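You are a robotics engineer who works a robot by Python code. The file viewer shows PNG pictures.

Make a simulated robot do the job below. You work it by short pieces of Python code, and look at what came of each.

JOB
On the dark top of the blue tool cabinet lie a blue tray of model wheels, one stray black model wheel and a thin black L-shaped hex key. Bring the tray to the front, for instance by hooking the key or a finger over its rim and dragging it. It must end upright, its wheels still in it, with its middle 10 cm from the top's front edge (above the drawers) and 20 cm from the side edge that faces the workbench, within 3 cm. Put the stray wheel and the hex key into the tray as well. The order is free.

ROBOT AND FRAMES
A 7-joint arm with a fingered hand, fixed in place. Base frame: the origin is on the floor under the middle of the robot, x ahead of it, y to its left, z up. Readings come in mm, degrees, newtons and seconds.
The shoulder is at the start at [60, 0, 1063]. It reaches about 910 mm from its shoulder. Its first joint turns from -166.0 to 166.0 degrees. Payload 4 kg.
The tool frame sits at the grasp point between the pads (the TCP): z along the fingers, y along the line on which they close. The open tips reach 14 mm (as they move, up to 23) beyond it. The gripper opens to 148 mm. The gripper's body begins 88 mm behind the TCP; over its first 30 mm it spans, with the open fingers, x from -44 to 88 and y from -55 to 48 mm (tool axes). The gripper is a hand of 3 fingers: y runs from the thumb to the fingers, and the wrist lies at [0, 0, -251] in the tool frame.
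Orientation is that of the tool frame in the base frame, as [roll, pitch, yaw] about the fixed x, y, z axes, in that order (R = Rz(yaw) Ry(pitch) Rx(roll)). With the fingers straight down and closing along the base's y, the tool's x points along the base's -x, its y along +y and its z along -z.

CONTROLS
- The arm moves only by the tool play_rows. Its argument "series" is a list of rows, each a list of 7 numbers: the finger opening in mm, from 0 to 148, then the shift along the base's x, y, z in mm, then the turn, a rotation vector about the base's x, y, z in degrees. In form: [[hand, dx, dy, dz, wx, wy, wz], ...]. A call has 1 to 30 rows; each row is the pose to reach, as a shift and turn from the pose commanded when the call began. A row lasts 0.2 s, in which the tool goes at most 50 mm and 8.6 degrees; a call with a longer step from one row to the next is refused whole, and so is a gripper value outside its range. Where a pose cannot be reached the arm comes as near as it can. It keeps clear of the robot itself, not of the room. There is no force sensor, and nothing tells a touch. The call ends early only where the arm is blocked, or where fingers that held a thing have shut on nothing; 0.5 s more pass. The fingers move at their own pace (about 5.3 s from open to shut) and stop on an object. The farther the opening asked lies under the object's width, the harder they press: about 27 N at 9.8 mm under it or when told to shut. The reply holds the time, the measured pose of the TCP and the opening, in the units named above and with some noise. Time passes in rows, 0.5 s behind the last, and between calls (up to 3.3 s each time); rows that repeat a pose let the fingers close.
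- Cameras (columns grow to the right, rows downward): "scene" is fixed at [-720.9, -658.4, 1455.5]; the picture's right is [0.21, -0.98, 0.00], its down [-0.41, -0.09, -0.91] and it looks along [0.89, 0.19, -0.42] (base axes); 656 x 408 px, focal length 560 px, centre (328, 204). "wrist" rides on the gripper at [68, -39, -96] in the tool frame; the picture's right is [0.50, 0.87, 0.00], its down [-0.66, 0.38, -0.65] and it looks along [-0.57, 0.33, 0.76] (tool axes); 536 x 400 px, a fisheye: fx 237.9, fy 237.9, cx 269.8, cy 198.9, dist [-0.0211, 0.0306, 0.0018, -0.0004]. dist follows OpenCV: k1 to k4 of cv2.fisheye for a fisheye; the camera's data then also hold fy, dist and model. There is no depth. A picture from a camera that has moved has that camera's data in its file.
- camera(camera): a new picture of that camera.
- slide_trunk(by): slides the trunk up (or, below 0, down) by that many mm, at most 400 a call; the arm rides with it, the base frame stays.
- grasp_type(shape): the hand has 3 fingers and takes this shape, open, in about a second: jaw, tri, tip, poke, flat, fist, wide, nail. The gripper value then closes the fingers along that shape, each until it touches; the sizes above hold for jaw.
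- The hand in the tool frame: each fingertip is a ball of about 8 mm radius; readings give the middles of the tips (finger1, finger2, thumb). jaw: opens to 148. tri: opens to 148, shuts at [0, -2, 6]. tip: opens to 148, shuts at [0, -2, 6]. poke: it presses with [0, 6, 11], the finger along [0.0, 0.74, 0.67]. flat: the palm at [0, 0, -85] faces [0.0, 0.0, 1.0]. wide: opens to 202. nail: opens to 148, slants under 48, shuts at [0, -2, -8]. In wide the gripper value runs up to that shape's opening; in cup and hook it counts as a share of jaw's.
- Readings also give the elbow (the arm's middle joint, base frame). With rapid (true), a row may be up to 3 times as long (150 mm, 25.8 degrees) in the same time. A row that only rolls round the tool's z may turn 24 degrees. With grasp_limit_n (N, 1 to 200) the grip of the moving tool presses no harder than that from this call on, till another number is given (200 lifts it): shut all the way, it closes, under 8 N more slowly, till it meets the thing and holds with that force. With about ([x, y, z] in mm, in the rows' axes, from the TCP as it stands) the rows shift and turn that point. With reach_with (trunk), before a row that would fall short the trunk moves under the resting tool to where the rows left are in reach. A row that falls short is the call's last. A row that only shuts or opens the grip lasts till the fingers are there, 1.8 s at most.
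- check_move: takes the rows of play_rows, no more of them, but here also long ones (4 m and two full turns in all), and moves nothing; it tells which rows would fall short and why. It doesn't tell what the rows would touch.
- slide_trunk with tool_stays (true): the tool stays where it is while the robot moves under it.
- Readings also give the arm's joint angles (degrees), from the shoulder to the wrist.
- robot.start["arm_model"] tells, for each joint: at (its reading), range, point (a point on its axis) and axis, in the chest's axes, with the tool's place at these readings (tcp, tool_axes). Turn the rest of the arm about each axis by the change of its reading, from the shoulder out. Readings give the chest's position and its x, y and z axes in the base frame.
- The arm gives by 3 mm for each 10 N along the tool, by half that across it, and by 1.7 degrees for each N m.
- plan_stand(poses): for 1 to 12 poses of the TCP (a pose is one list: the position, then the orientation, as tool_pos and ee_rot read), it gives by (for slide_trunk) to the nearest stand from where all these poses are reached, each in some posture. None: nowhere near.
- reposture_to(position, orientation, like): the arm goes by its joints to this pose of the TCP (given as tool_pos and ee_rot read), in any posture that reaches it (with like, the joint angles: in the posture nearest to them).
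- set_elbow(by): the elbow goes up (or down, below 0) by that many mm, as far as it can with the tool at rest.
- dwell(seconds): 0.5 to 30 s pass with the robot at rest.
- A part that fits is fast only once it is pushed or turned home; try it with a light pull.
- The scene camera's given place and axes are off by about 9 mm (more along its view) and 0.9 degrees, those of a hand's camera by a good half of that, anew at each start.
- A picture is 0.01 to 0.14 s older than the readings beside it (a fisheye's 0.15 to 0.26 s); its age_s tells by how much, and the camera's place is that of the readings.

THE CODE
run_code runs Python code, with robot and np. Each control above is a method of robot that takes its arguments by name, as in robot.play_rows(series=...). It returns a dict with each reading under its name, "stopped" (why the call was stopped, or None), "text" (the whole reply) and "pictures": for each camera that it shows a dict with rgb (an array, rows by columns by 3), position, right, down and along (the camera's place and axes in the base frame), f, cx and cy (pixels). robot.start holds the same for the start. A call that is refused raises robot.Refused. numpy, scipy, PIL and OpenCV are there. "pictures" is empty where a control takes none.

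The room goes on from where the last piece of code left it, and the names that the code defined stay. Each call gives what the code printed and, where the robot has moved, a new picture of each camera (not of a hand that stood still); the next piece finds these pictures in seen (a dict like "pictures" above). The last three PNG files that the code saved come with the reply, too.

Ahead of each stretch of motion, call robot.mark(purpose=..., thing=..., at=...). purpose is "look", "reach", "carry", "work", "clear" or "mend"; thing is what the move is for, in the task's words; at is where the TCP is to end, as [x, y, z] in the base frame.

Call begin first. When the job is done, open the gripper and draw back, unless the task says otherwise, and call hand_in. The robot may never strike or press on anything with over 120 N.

Request:
begin()

```text
The code runs in /workdir/runs/start0.
time_s: 0.0
tool_pos: [332.7, -284.6, 1203.1]
ee_rot: [180.0, 0.0, -180.0]
finger_gap: 147.9
shape: jaw
fingertips: [[71.6, 41.7, 6.4], [-70.4, 40.9, 5.9], [-0.4, -81.7, 5.8]]
joint angles: [53.8, 6.7, 8.7, 79.0, -1.0, 94.4, -135.3]
elbow: [109.2, -59.0, 1393.1]
trunk travel left (down, up): [-498.0, 92.0]
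chest position: [-1.2, -0.1, 1063.6]
chest axes: [[1.0, 0.0, 0.0], [0.0, 1.0, 0.0], [0.0, 0.0, 1.0]]
at 0 s; pictures: scene, wrist
```

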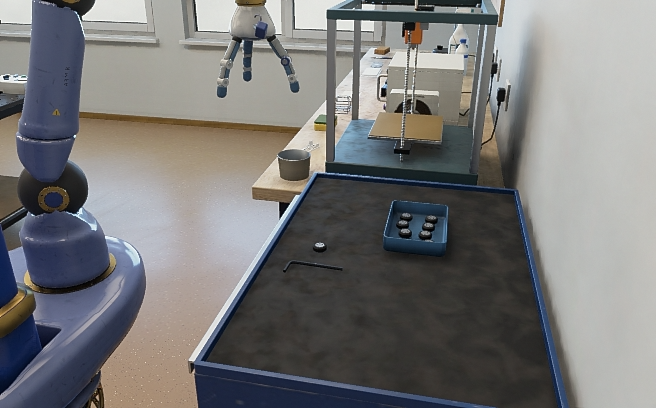

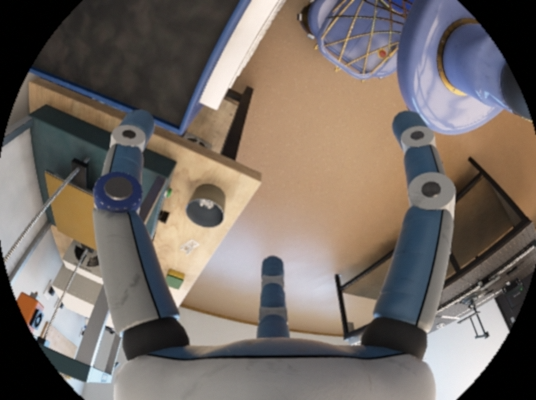

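```python
import cv2
from PIL import Image
s=robot.start
for k,v in s.items():
    if k!='pictures': print(k,v)
for c,p in s['pictures'].items():
    print(c,{k:v for k,v in p.items() if k!='rgb'})
im=s['pictures']['scene']['rgb']
Image.fromarray(im).resize((1968,1224),Image.LANCZOS).save('a.png')
Image.fromarray(im[180:300,260:470]).resize((1680,960),Image.BICUBIC).save('b.png')
Image.fromarray(s['pictures']['wrist']['rgb']).resize((1608,1200),Image.LANCZOS).save('c.png')
```

```text
stopped None
text time_s: 0.0
tool_pos: [332.7, -284.6, 1203.1]
ee_rot: [180.0, 0.0, -180.0]
finger_gap: 147.9
shape: jaw
fingertips: [[71.6, 41.7, 6.4], [-70.4, 40.9, 5.9], [-0.4, -81.7, 5.8]]
joint angles: [53.8, 6.7, 8.7, 79.0, -1.0, 94.4, -135.3]
elbow: [109.2, -59.0, 1393.1]
trunk travel left (down, up): [-498.0, 92.0]
chest position: [-1.2, -0.1, 1063.6]
chest axes: [[1.0, 0.0, 0.0], [0.0, 1.0, 0.0], [0.0, 0.0, 1.0]]
time_s 0.0
tool_pos [332.7, -284.6, 1203.1]
ee_rot [180.0, 0.0, -180.0]
finger_gap 147.9
shape jaw
fingertips [[71.6, 41.7, 6.4], [-70.4, 40.9, 5.9], [-0.4, -81.7, 5.8]]
joint angles [53.8, 6.7, 8.7, 79.0, -1.0, 94.4, -135.3]
elbow [109.2, -59.0, 1393.1]
trunk travel left (down, up) [-498.0, 92.0]
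chest position [-1.2, -0.1, 1063.6]
chest axes [[1.0, 0.0, 0.0], [0.0, 1.0, 0.0], [0.0, 0.0, 1.0]]
arm_model {'at': [53.82, 6.7, 8.65, 79.01, -1.01, 94.36, -135.3], 'range': [[-164.0, 164.0], [-84.0, 118.0], [-147.0, 147.0], [2.0, 147.0], [-164.0, 164.0], [-115.0, 115.0], [-172.0, 172.0]], 'point': [[60.0, 0.0, -161.7], [60.0, 0.0, 0.2], [66.9, -9.5, 100.5], [108.8, -57.4, 330.3], [179.0, -129.2, 374.5], [333.2, -285.1, 391.3], [333.2, -285.1, 321.3]], 'axis': [[0.0, 0.0, -1.0], [0.8071, 0.5904, 0.0], [0.0689, -0.0942, 0.9932], [0.7097, 0.7042, 0.0176], [0.7014, -0.7087, 0.076], [0.7108, 0.7034, 0.0001], [0.0, 0.0001, -1.0]], 'slides': [False, False, False, False, False, False, False], 'tcp': [333.2, -285.1, 140.6], 'tool_axes': [[-1.0, 0.0, 0.0], [0.0, 1.0, 0.0001], [0.0, 0.0001, -1.0]]}
scene {'position': array([-720.9, -658.4, 1455.5]), 'right': array([ 0.2106, -0.9776,  0.    ]), 'down': array([-0.4073, -0.0877, -0.9091]), 'along': array([ 0.8887,  0.1914, -0.4166]), 'f': 560.5, 'cx': 328.0, 'cy': 204.0, 'age_s': 0.1}
wrist {'position': array([ 266.6, -324. , 1300.1]), 'right': array([-5.005e-01,  8.657e-01,  4.000e-04]), 'down': array([0.6548, 0.3783, 0.6544]), 'along': array([ 0.5663,  0.3277, -0.7562]), 'f': 237.9, 'cx': 269.8, 'cy': 198.9, 'fy': 237.9, 'dist': array([-0.0211,  0.0306,  0.0018, -0.0004]), 'model': 'fisheye', 'age_s': 0.216}
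at 0 s; pictures: a.png, b.png, c.png
```

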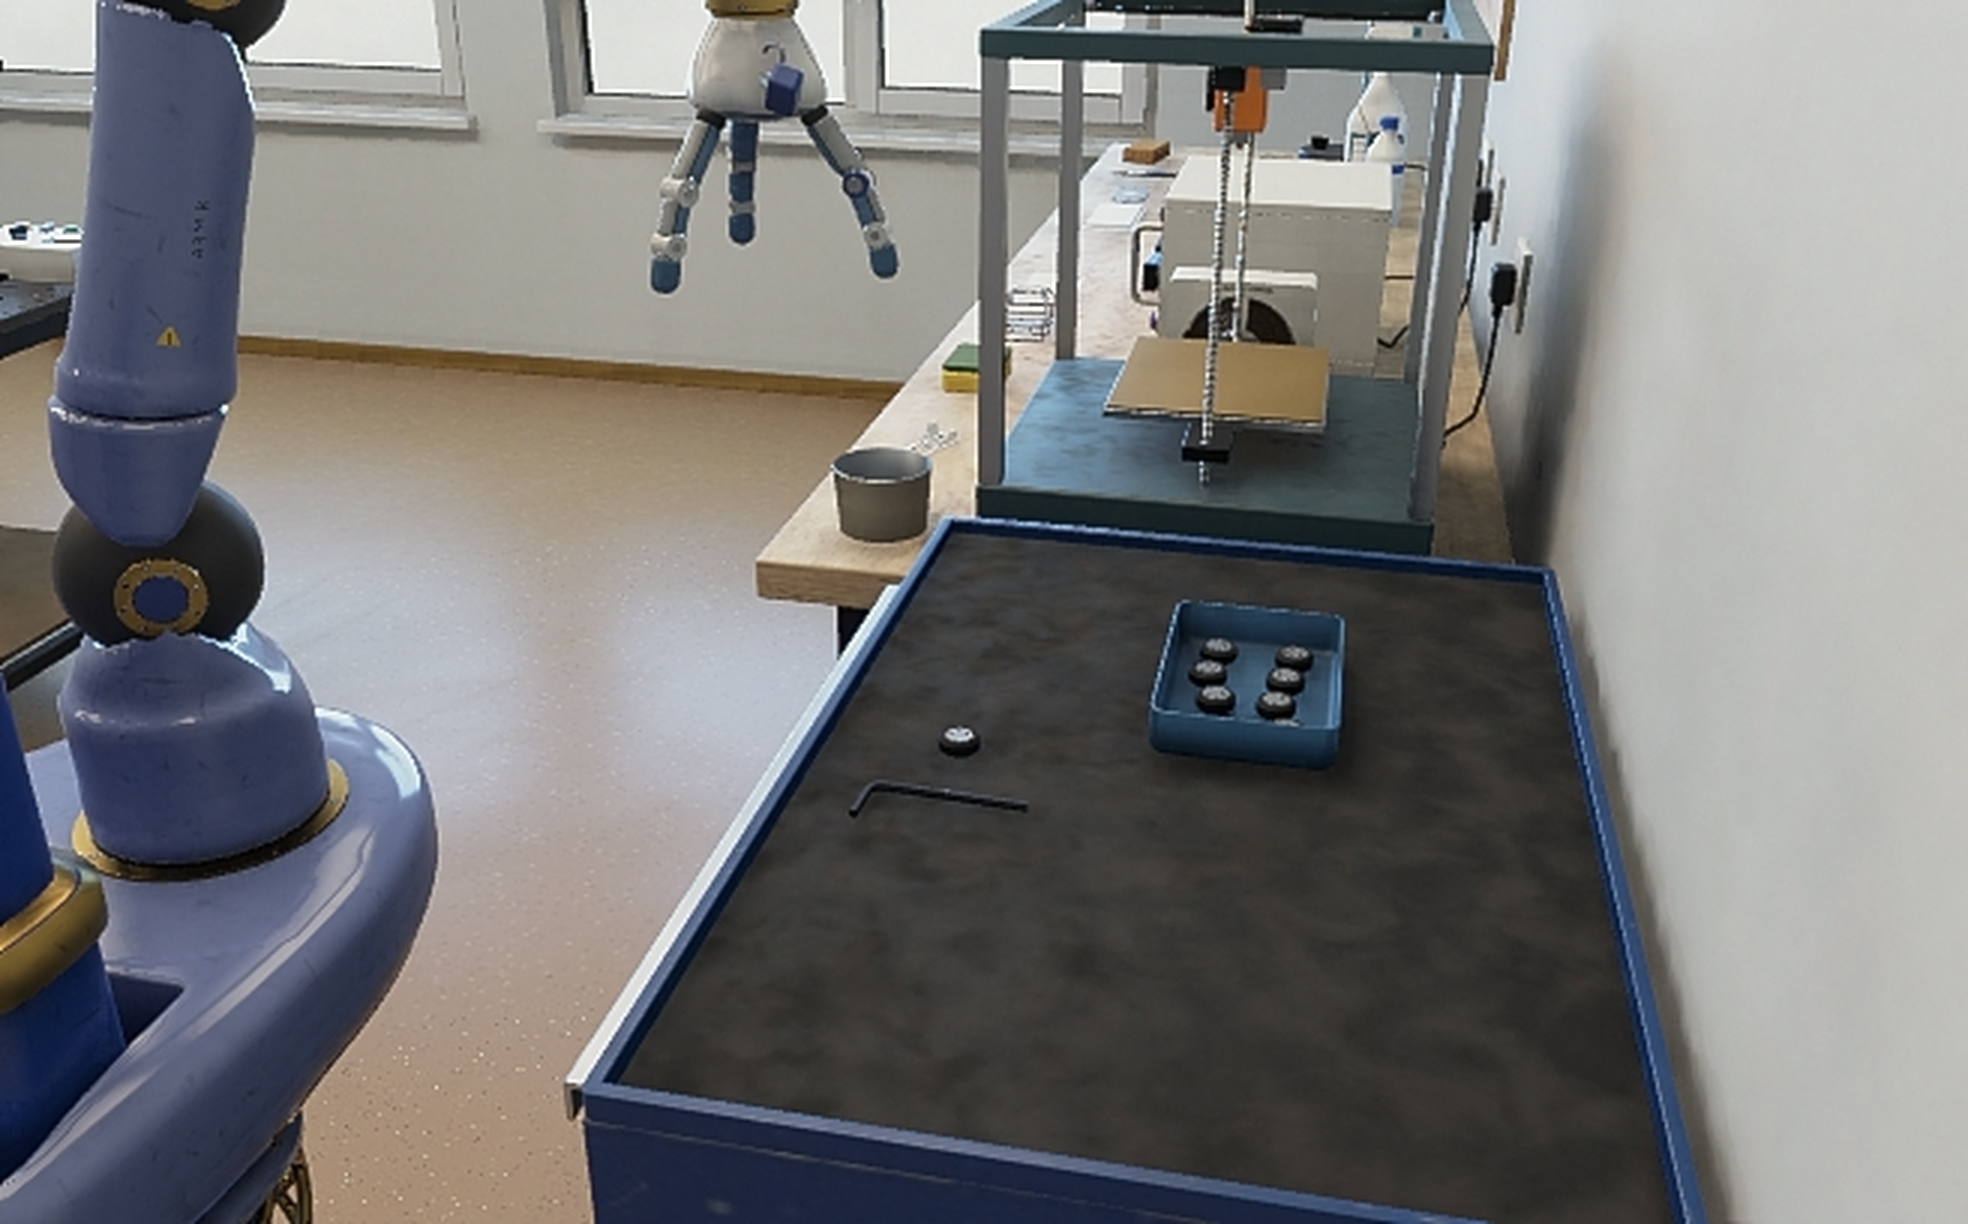

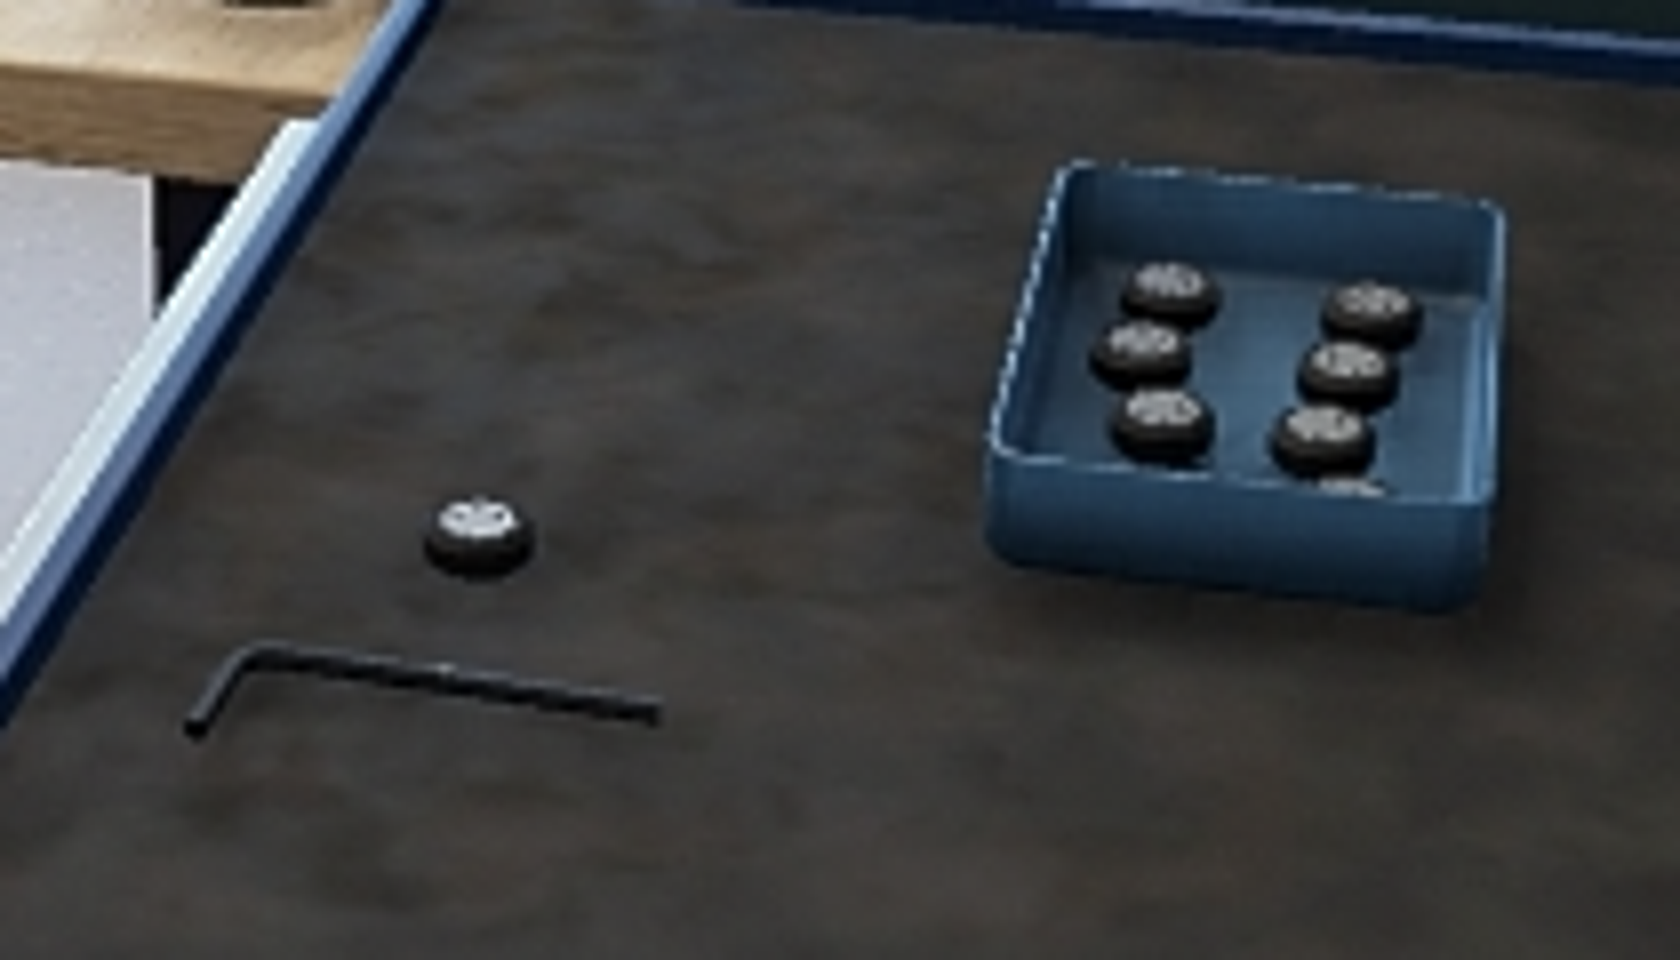

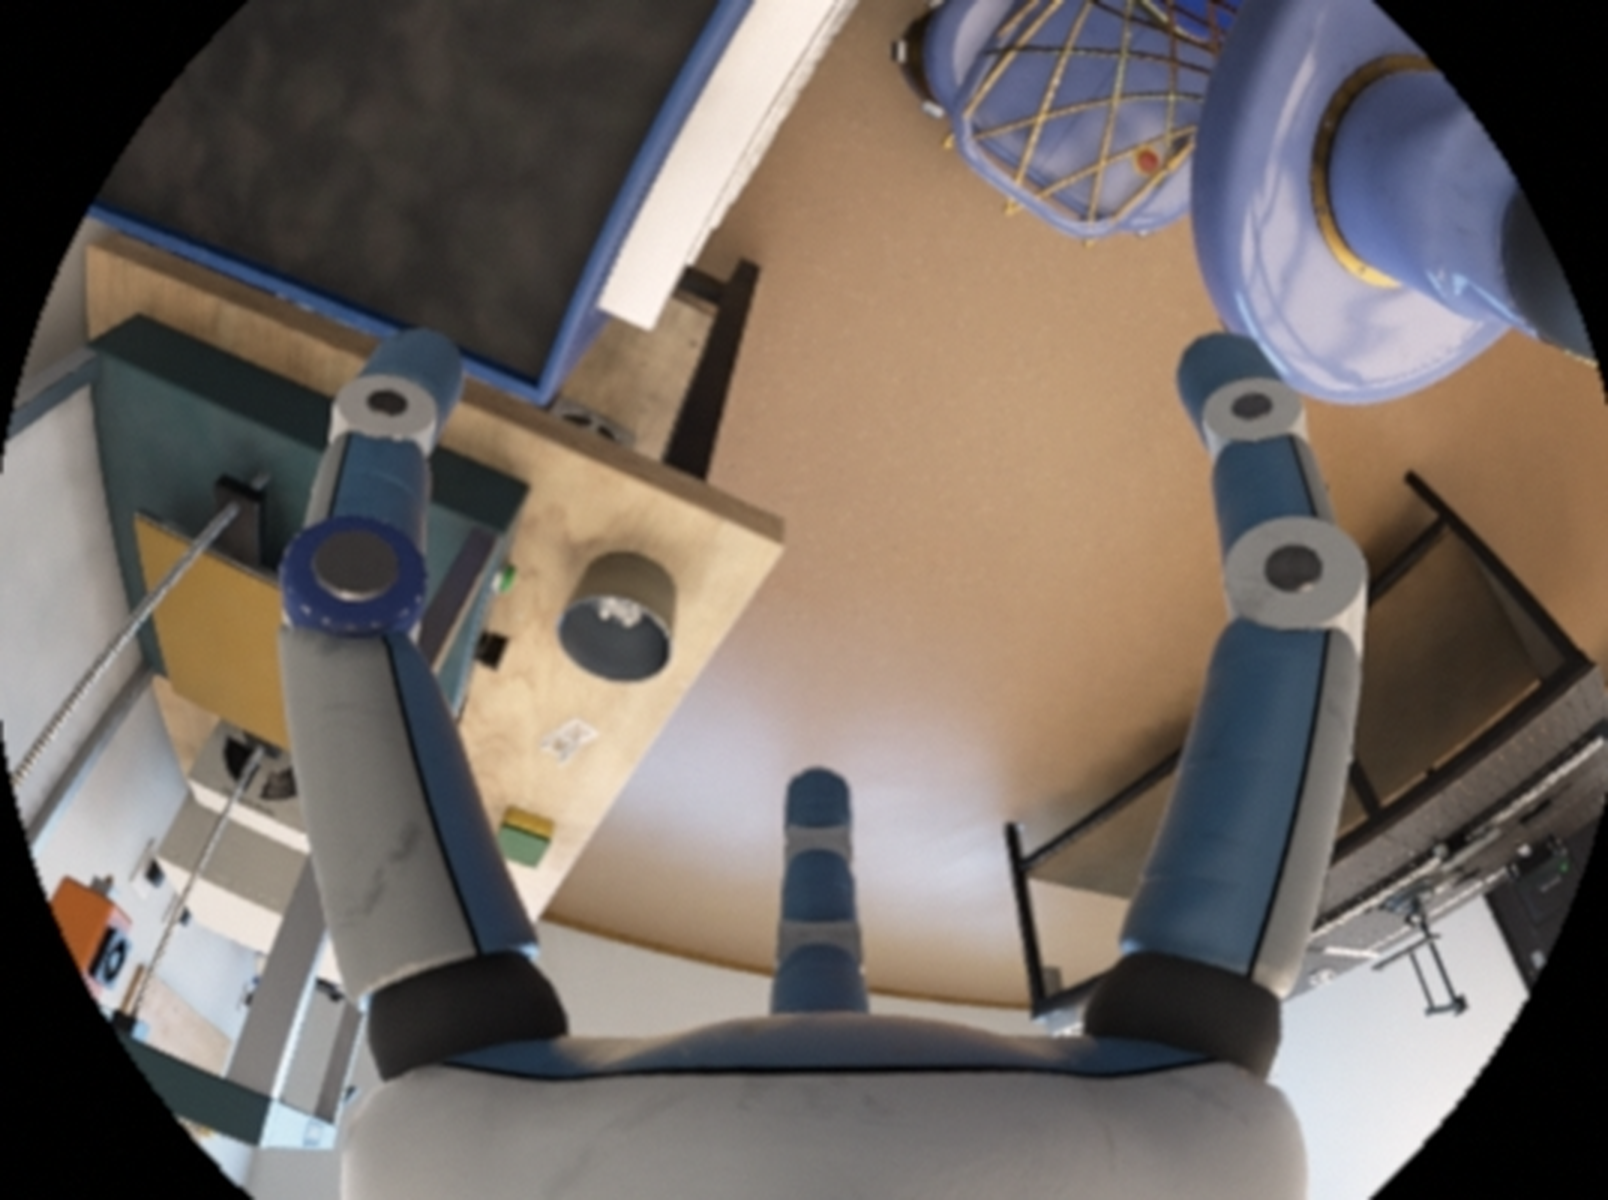

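```python
from scipy.spatial.transform import Rotation as Rot, Slerp
np.set_printoptions(precision=1,suppress=True)
def axes(p): return np.array([p['right'],p['down'],p['along']]).T
def ray(p,u,v):
    if p.get('model')=='fisheye':
        K=np.array([[p['f'],0,p['cx']],[0,p['fy'],p['cy']],[0,0,1]])
        xd=(u-p['cx'])/p['f']; yd=(v-p['cy'])/p['fy']; td=np.hypot(xd,yd); t=td; k=p['dist']
        for i in range(30):
            t-= (t*(1+k[0]*t**2+k[1]*t**4+k[2]*t**6+k[3]*t**8)-td)/(1+3*k[0]*t**2+5*k[1]*t**4+7*k[2]*t**6+9*k[3]*t**8)
        d=np.array([np.sin(t)*xd/max(td,1e-9),np.sin(t)*yd/max(td,1e-9),np.cos(t)])
    else:
        d=np.array([(u-p['cx'])/p['f'],(v-p['cy'])/p['f'],1])
    d=axes(p)@d
    return np.array(p['position'],float),d/np.linalg.norm(d)
def proj(p,X):
    d=axes(p).T@(np.array(X,float)-p['position'])
    if p.get('model')=='fisheye':
        r=np.hypot(d[0],d[1]); t=np.arctan2(r,d[2]);k=p['dist']
        td=t*(1+k[0]*t**2+k[1]*t**4+k[2]*t**6+k[3]*t**8)
        return np.array([p['cx']+p['f']*td*d[0]/r,p['cy']+p['fy']*td*d[1]/r])
    return np.array([p['cx']+p['f']*d[0]/d[2],p['cy']+p['f']*d[1]/d[2]])
def onz(p,u,v,z):
    o,d=ray(p,u,v); return o+d*(z-o[2])/d[2]
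def tri(rs):
    A=np.zeros((3,3));b=np.zeros(3)
    for o,d in rs:
        M=np.eye(3)-np.outer(d,d);A+=M;b+=M@o
    X=np.linalg.solve(A,b)
    return X,[round(float(np.linalg.norm(np.cross(X-o,d))),1) for o,d in rs]
def avg(cam,n=8):
    ps=[robot.camera(camera=cam)['pictures'][cam] for i in range(n)]
    p=dict(ps[0]); p['rgb']=np.mean([q['rgb'] for q in ps],0).round().astype(np.uint8)
    for k in ['position','right','down','along']: p[k]=np.mean([q[k] for q in ps],0)
    return p
def crop(p,x0,y0,x1,y1,sc,name,g=0.7,pts=None,step=10):
    im=p['rgb'][y0:y1,x0:x1]
    im=(255*(im/255.)**g).astype(np.uint8)
    im=cv2.resize(im,None,fx=sc,fy=sc,interpolation=cv2.INTER_CUBIC)
    for x in range((x0//step+1)*step,x1,step):
        X=int((x-x0+.5)*sc); cv2.line(im,(X,0),(X,8),(255,255,0),1); cv2.putText(im,str(x),(X-12,20),0,0.4,(255,255,0),1)
    for y in range((y0//step+1)*step,y1,step):
        Y=int((y-y0+.5)*sc); cv2.line(im,(0,Y),(8,Y),(255,255,0),1); cv2.putText(im,str(y),(10,Y+4),0,0.4,(255,255,0),1)
    if pts is not None:
        for q in pts:
            cv2.circle(im,(int((q[0]-x0+.5)*sc),int((q[1]-y0+.5)*sc)),2,(255,0,0),-1)
    Image.fromarray(im).save(name)
S0=avg('scene');W0=avg('wrist')
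print(W0['position'])
f=lambda a,b:(a/3-.5,b/3-.5)
print('cab corner',tri([ray(S0,*f(945,518)),ray(W0,*f(546,402))]))
print('bench corner',tri([ray(S0,*f(757,561)),ray(W0,*f(785,545))]))
print('cup',tri([ray(S0,*f(882,464)),ray(W0,*f(614,637))]))
R0=Rot.from_euler('xyz',s['ee_rot'],degrees=True).as_matrix()
for t in s['fingertips']:
    X=np.array(s['tool_pos'])+R0@t
    print(X,(proj(S0,X)+.5)*3,(proj(W0,X)+.5)*3)
crop(S0,200,0,340,110,10,'a.png',1)
crop(S0,270,160,400,290,9,'b.png')
crop(S0,370,160,530,290,9,'c.png')
```

```text
[ 266.6 -324.  1300.1]
cab corner (array([ 460.8, -370.2,  979.1]), [1.7, 1.7])
bench corner (array([ 534.4, -189. ,  897.1]), [0.9, 0.9])
cup (array([ 616.7, -276.7,  962.6]), [1.2, 1.2])
[ 261.1 -242.9 1196.7] [669.2 294.5] [1238.3  360.3]
[ 403.1 -243.7 1197.2] [746.3 245.8] [815.3 798.6]
[ 333.1 -366.3 1197.3] [888.3 277. ] [396.4 362.8]
at 0 s; pictures: a.png, b.png, c.png
```

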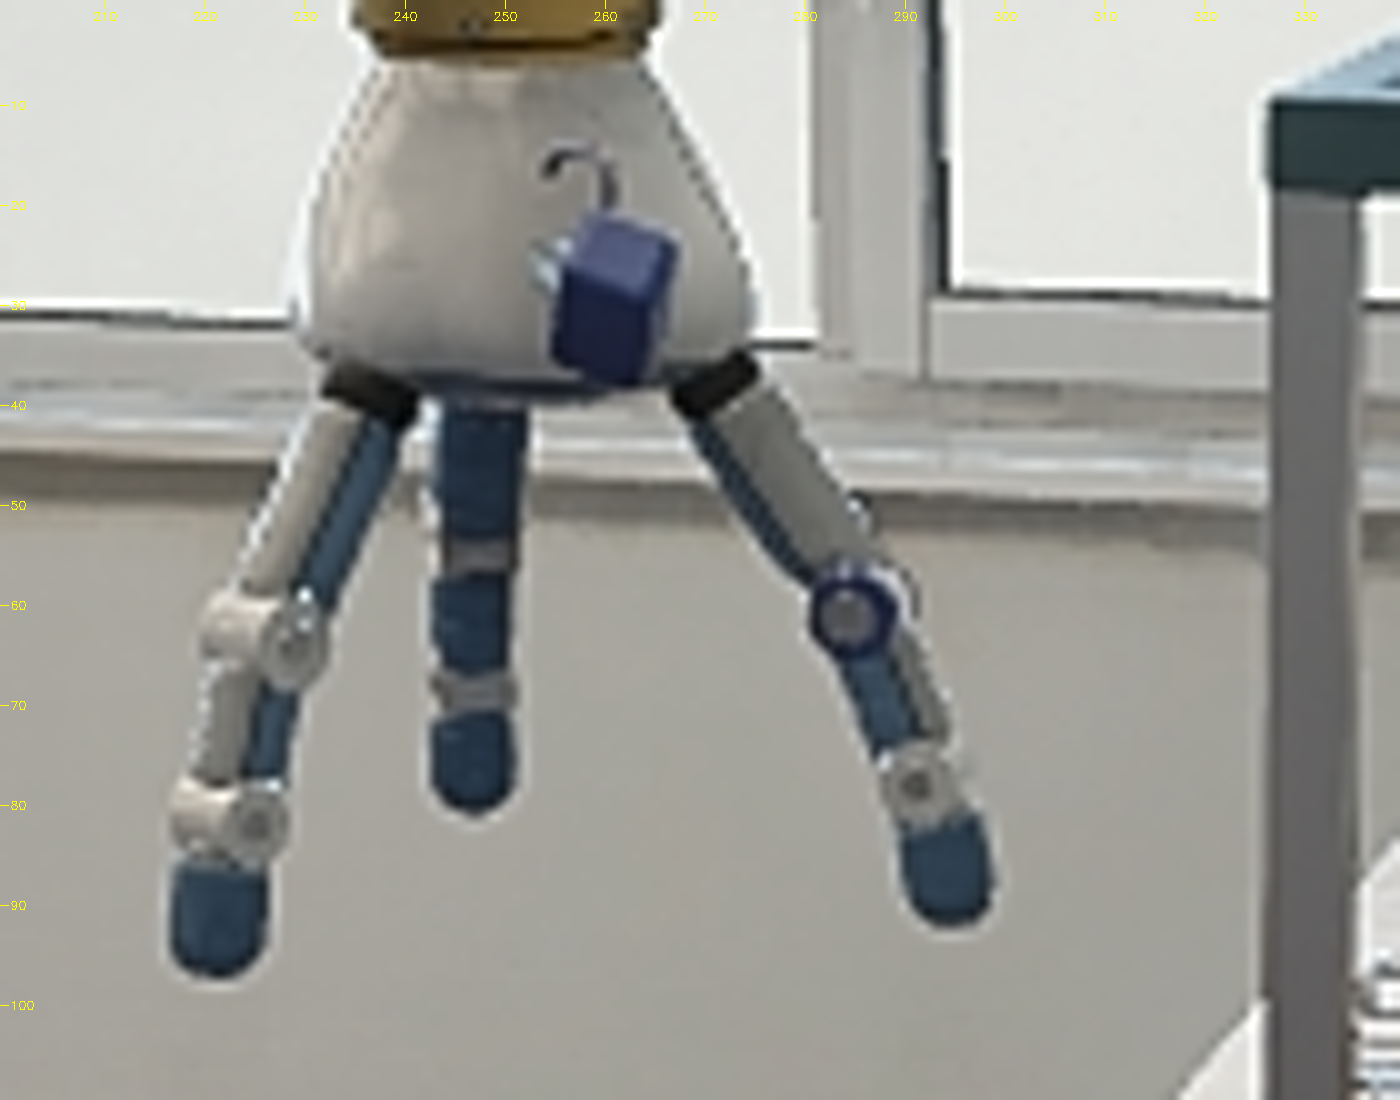

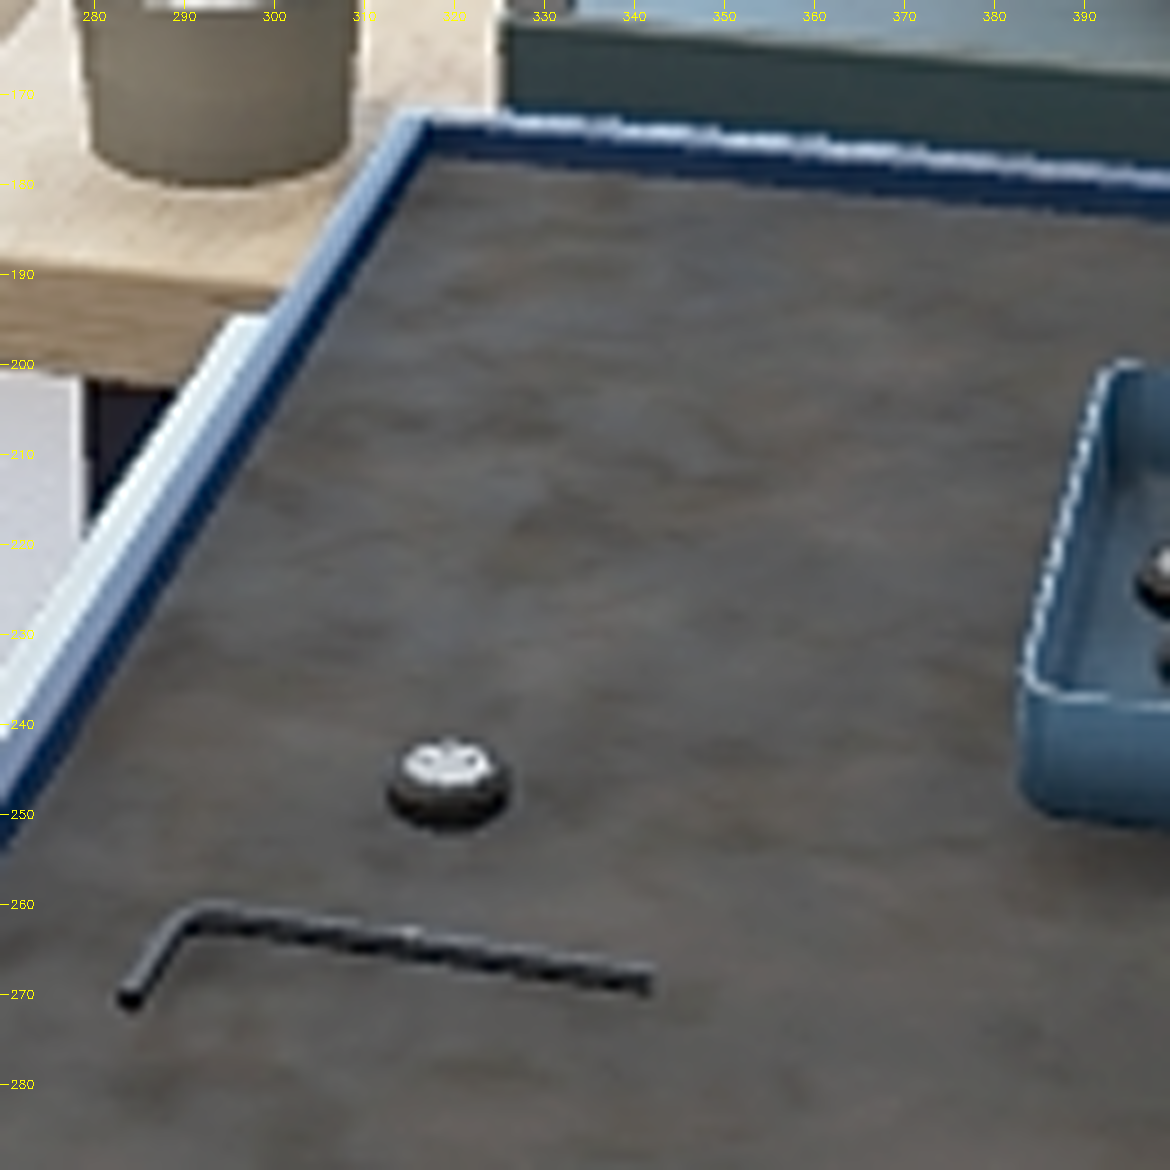

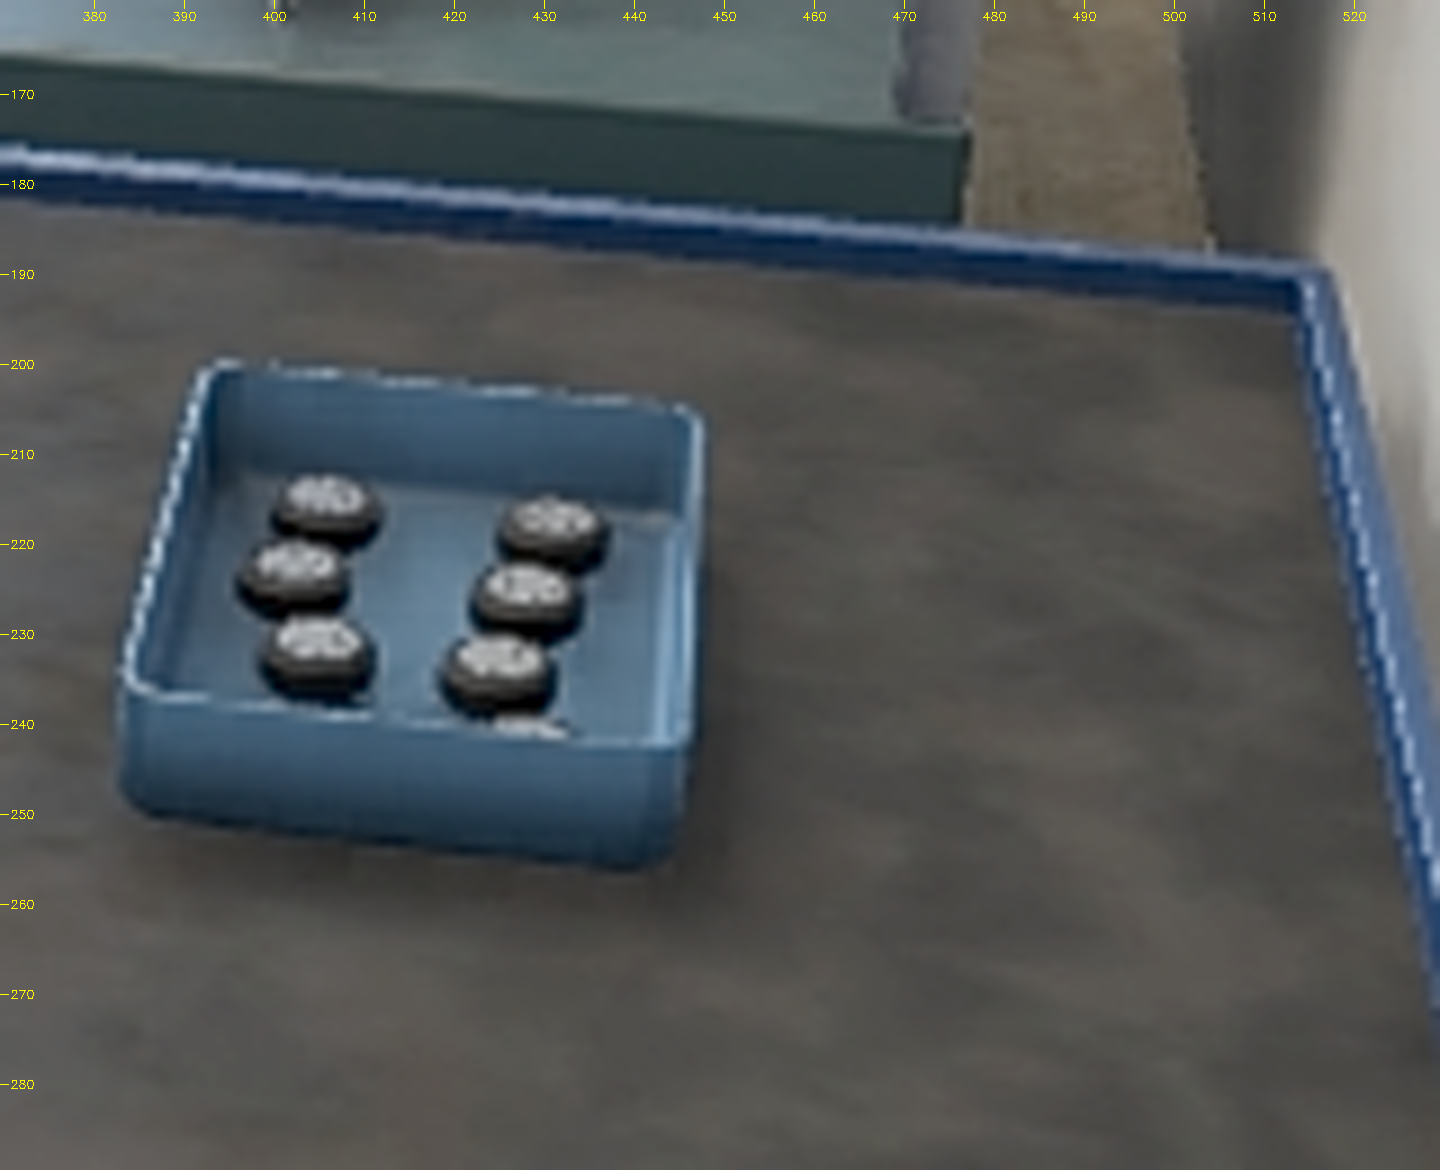

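```python
from scipy.optimize import least_squares
def adj(p,x):
    q=dict(p); A=axes(p); A2=A@Rot.from_rotvec(np.radians(x[3:6])).as_matrix()
    q['position']=np.array(p['position'])+A@x[:3]; q['right'],q['down'],q['along']=A2.T
    return q
tipsS=[(np.array(s['tool_pos'])+R0@t,uv) for t,uv in zip(s['fingertips'],[(221.3,92.8),(246.8,76.9),(294.2,87.7)])]
def res(x):
    q=adj(S0,x)
    r=[(proj(q,X)-uv)/.5 for X,uv in tipsS]
    z=975
    A,B,C=onz(q,314,172,z),onz(q,517,189,z),onz(q,*f(583,1086),z)
    r.append([np.dot(B-A,C-A)/np.linalg.norm(B-A)/np.linalg.norm(C-A)/0.005])
    return np.concatenate(r+[x[:3]/6,x[3:]/.55])
xs=least_squares(res,np.zeros(6)).x;print(xs.round(2).tolist())
Sc=adj(S0,xs)
print('cab corner',tri([ray(Sc,314,172),ray(W0,*f(546,402))]))
print('bench corner',tri([ray(Sc,*f(757,561)),ray(W0,*f(785,545))]))
for z in (974,):
    print('corners',onz(Sc,314,172,z),onz(Sc,517,189,z),onz(Sc,*f(583,1086),z),onz(Sc,*f(1703,1222),z))
    zm=z-12
    print('wheel',onz(Sc,319.4,244.2,zm+11),onz(Sc,312.5,247.5,zm+5),onz(Sc,326.3,247.5,zm+5))
    print('key',onz(Sc,284,270.3,zm+3),onz(Sc,290.5,261,zm+3),onz(Sc,342,268.5,zm+3))
    print('tray rim',[onz(Sc,*uv,zm+30) for uv in [(392.5,199.5),(447.5,204.5),(445.5,242.7),(383,236.3)]])
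    print('tray bottom',onz(Sc,412,253,zm),onz(Sc,413,239.3,zm+30))
```

```text
[-0.11, 2.07, -0.7, -0.31, 0.19, -0.27]
cab corner (array([ 467.8, -371.6,  967.2]), [1.4, 1.4])
bench corner (array([ 546. , -186.1,  880.6]), [1.8, 1.8])
corners [ 452.6 -376.6  974. ] [ 453.9 -828.1  974. ] [-211.4 -378.5  974. ] [-190.7 -827.8  974. ]
wheel [ 122.2 -465.   973. ] [ 118.4 -453.3  967. ] [ 123.7 -477.1  967. ]
key [  37.2 -424.5  965. ] [  68.4 -427.   965. ] [  63.7 -516.8  965. ]
tray rim [array([ 299.3, -573.9,  992. ]), array([ 299.5, -681.6,  992. ]), array([ 141.2, -681.4,  992. ]), array([ 140.7, -574.4,  992. ])]
tray bottom [ 146.2 -626.2  962. ] [ 141.2 -626.3  992. ]
at 0 s; pictures: none, as the robot has not moved
```

```python
cmdP=np.array([333.0,-284.8,1203.5]); cmdR=Rot.from_matrix(R0)
def Rz(a): return Rot.from_euler('z',a,degrees=True)*Rot.from_matrix(R0)
def mkrows(way,R1,hand,n,ease=True):
    # smooth path from the commanded pose through the way points
    P=np.array([cmdP]+[np.array(w,float) for w in way])
    d=np.r_[0,np.cumsum(np.linalg.norm(np.diff(P,axis=0),axis=1)+1e-6)]
    from scipy.interpolate import PchipInterpolator
    c=PchipInterpolator(d/d[-1],P)
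    rv=(R1*cmdR.inv()).as_rotvec(degrees=True)
    rows=[]
    for i in range(1,n+1):
        t=i/n
        u=0.4*t+0.6*(3*t*t-2*t**3) if ease else t
        rows.append([float(hand)]+list(map(float,c(u)-cmdP))+list(map(float,rv*u)))
    return rows
log=[]
def go(way,R1,hand,n,ease=True,**kw):
    global cmdP,cmdR,last
    r=robot.play_rows(series=mkrows(way,R1,hand,n,ease),**kw)
    cmdP=np.array(way[-1],float);cmdR=R1;last=r;log.append(r)
    print(r['text']); 
    if r['stopped']: print('STOPPED',r['stopped'])
    return r
pl=[[270,-430,1130],[220,-560,1040],[220,-560,980],[250,-400,980],[250,-400,1030],[122,-465,1030],[122,-465,965],[260,-477,1030],[66,-465,965]]
print(robot.check_move(series=[[60]+list(map(float,np.array(p)-cmdP))+[0,0,-90] for p in pl])['text'])
```

```text
every row is in reach
fingertips at the last pose, as now bent (base frame): [[107.0, -394.0, 959.0], [107.0, -536.0, 959.0], [-16.0, -465.0, 959.0]]
at 0 s; pictures: scene, wrist
```

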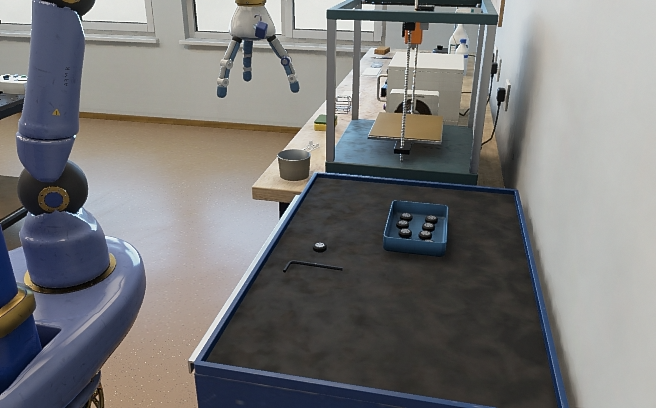

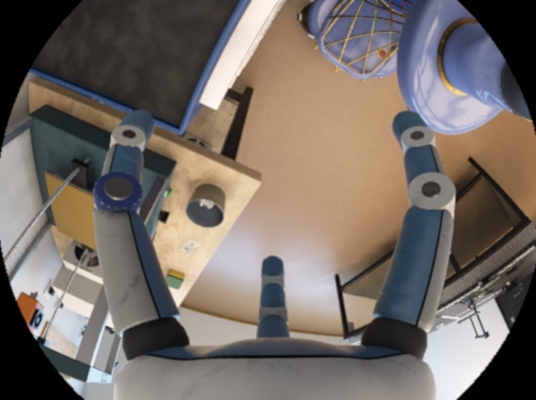

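```python
robot.mark(purpose="reach",thing="blue tray",at=[255,-470,1100])
print(robot.grasp_type(shape="nail")['text'])
r1=go([[255,-470,1100]],Rz(-90),70,15)
S1=avg('scene');W1=avg('wrist');r1=robot.camera(camera='scene');print(r1['text'])
crop(W1,0,0,536,400,3,'a.png',step=20)
crop(S1,260,60,470,290,6,'b.png')
```

```text
time_s: 0.9
tool_pos: [332.7, -284.6, 1203.1]
ee_rot: [180.0, 0.0, -180.0]
finger_gap: 147.9
shape: nail
fingertips: [[71.6, 41.7, 6.4], [-70.4, 40.9, 5.9], [-0.4, -81.7, 5.8]]
joint angles: [53.8, 6.7, 8.7, 79.0, -1.0, 94.4, -135.3]
elbow: [109.2, -59.0, 1393.1]
trunk travel left (down, up): [-498.0, 92.0]
chest position: [-1.2, -0.1, 1063.6]
chest axes: [[1.0, 0.0, 0.0], [0.0, 1.0, 0.0], [0.0, 0.0, 1.0]]
time_s: 4.4
tool_pos: [255.6, -470.4, 1099.9]
ee_rot: [179.9, 0.0, 90.0]
finger_gap: 69.6
shape: nail
fingertips: [[37.5, 22.5, 4.7], [-36.7, 22.2, 3.8], [0.2, -43.1, 4.2]]
joint angles: [61.3, 27.1, -9.9, 69.0, 4.6, 84.4, -70.5]
elbow: [143.3, -165.5, 1346.4]
joints allow a turn about the tool's z of: [260.0, -110.0]
trunk travel left (down, up): [-498.0, 92.0]
chest position: [-1.2, -0.1, 1063.6]
chest axes: [[1.0, 0.0, 0.0], [0.0, 1.0, 0.0], [0.0, 0.0, 1.0]]
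taken
at 4 s; pictures: scene, wrist, a.png, b.png
```

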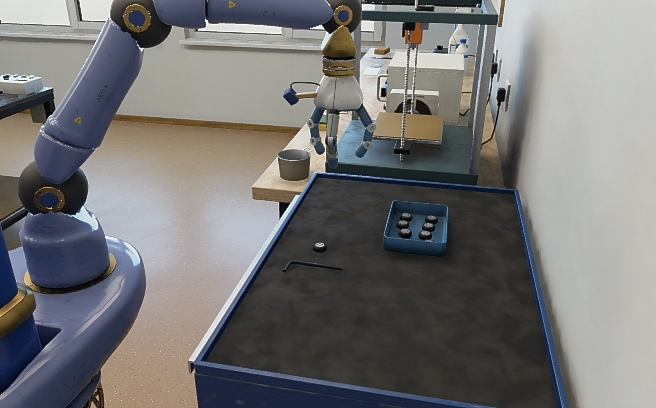

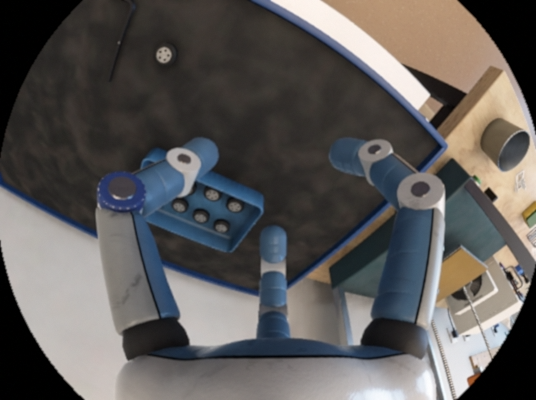

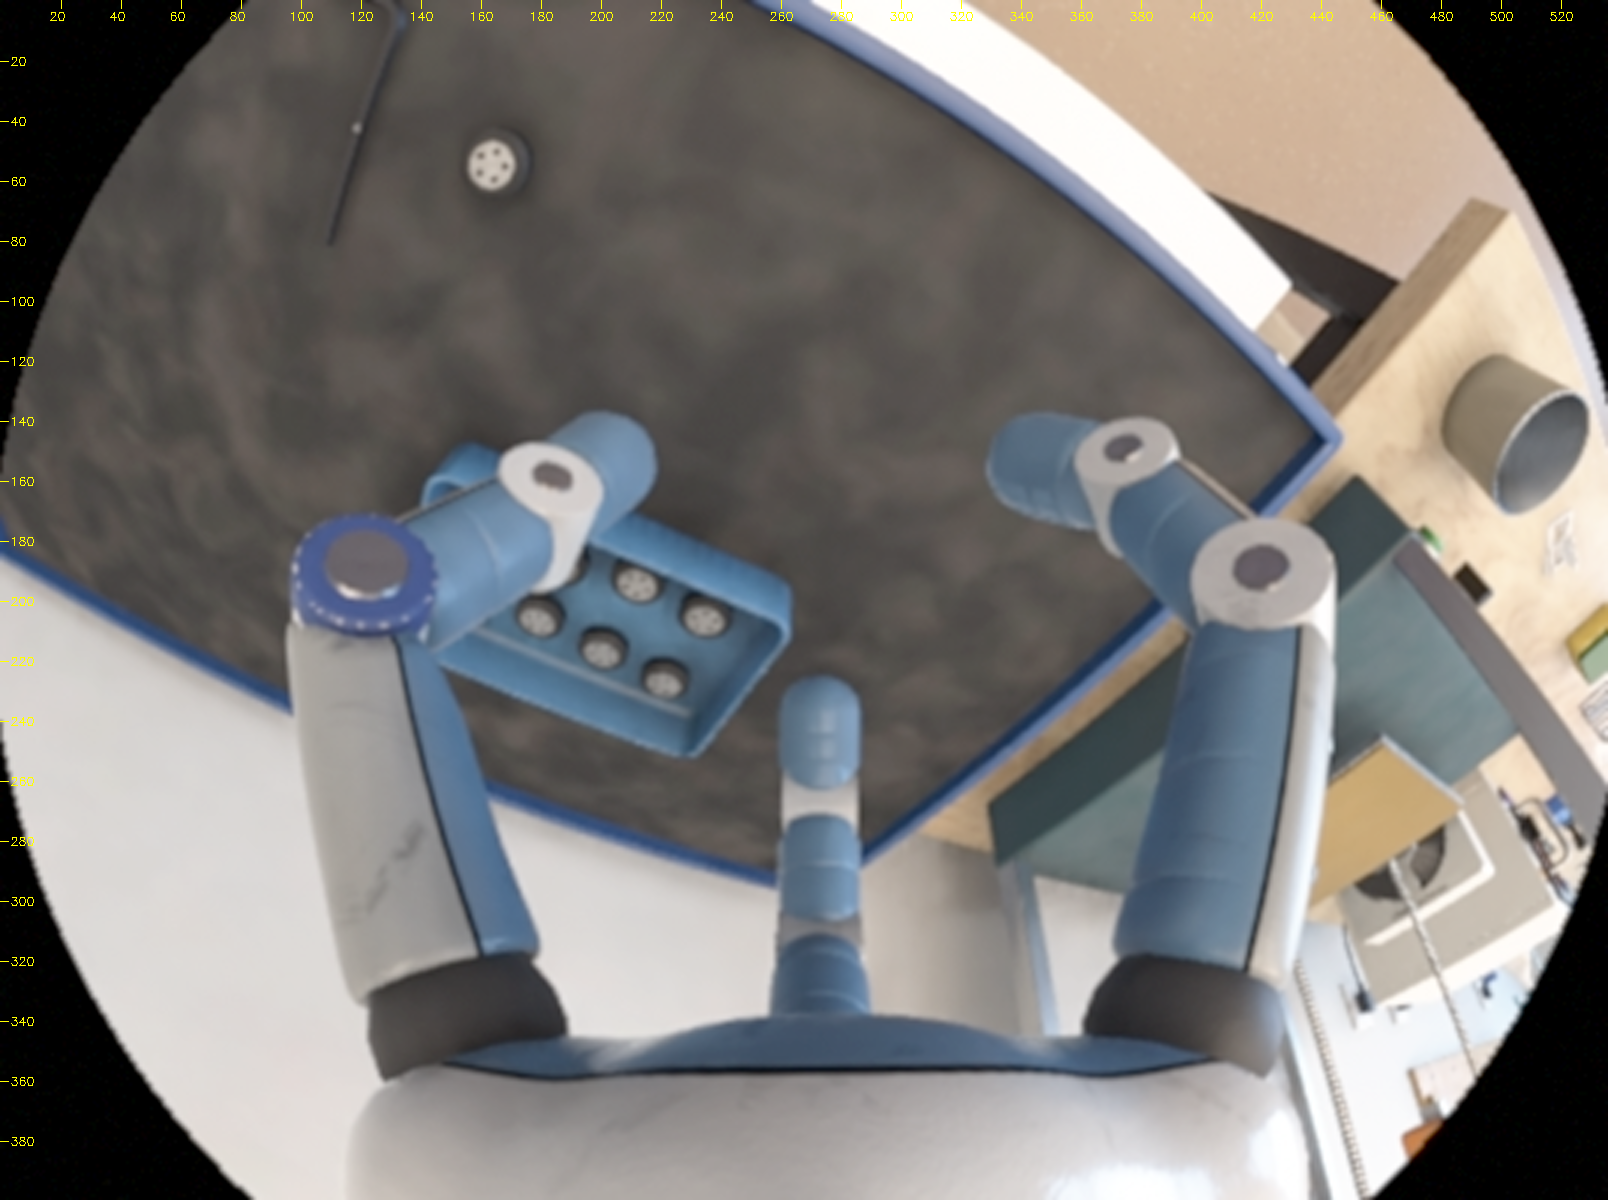

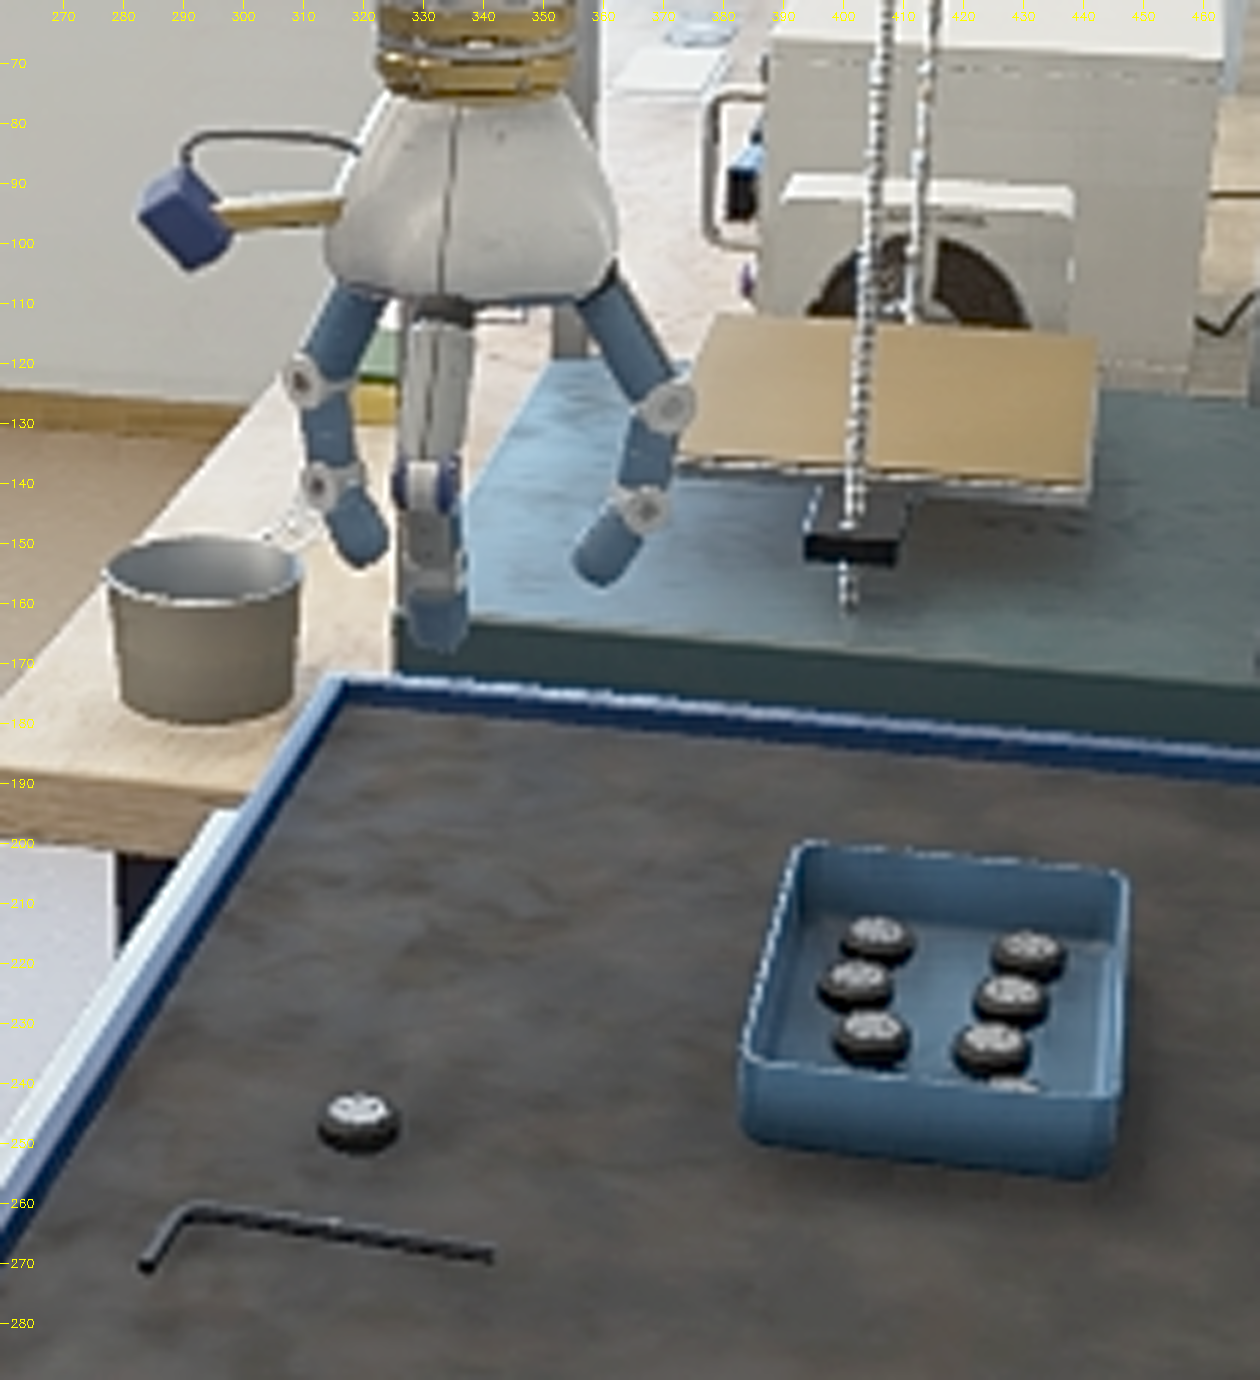

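```python
crop(W1,90,0,290,270,5,'a.png')
crop(W1,400,50,536,220,8,'b.png')
crop(W0,150,80,290,240,8,'c.png')
```

```text
at 4 s; pictures: a.png, b.png, c.png
```

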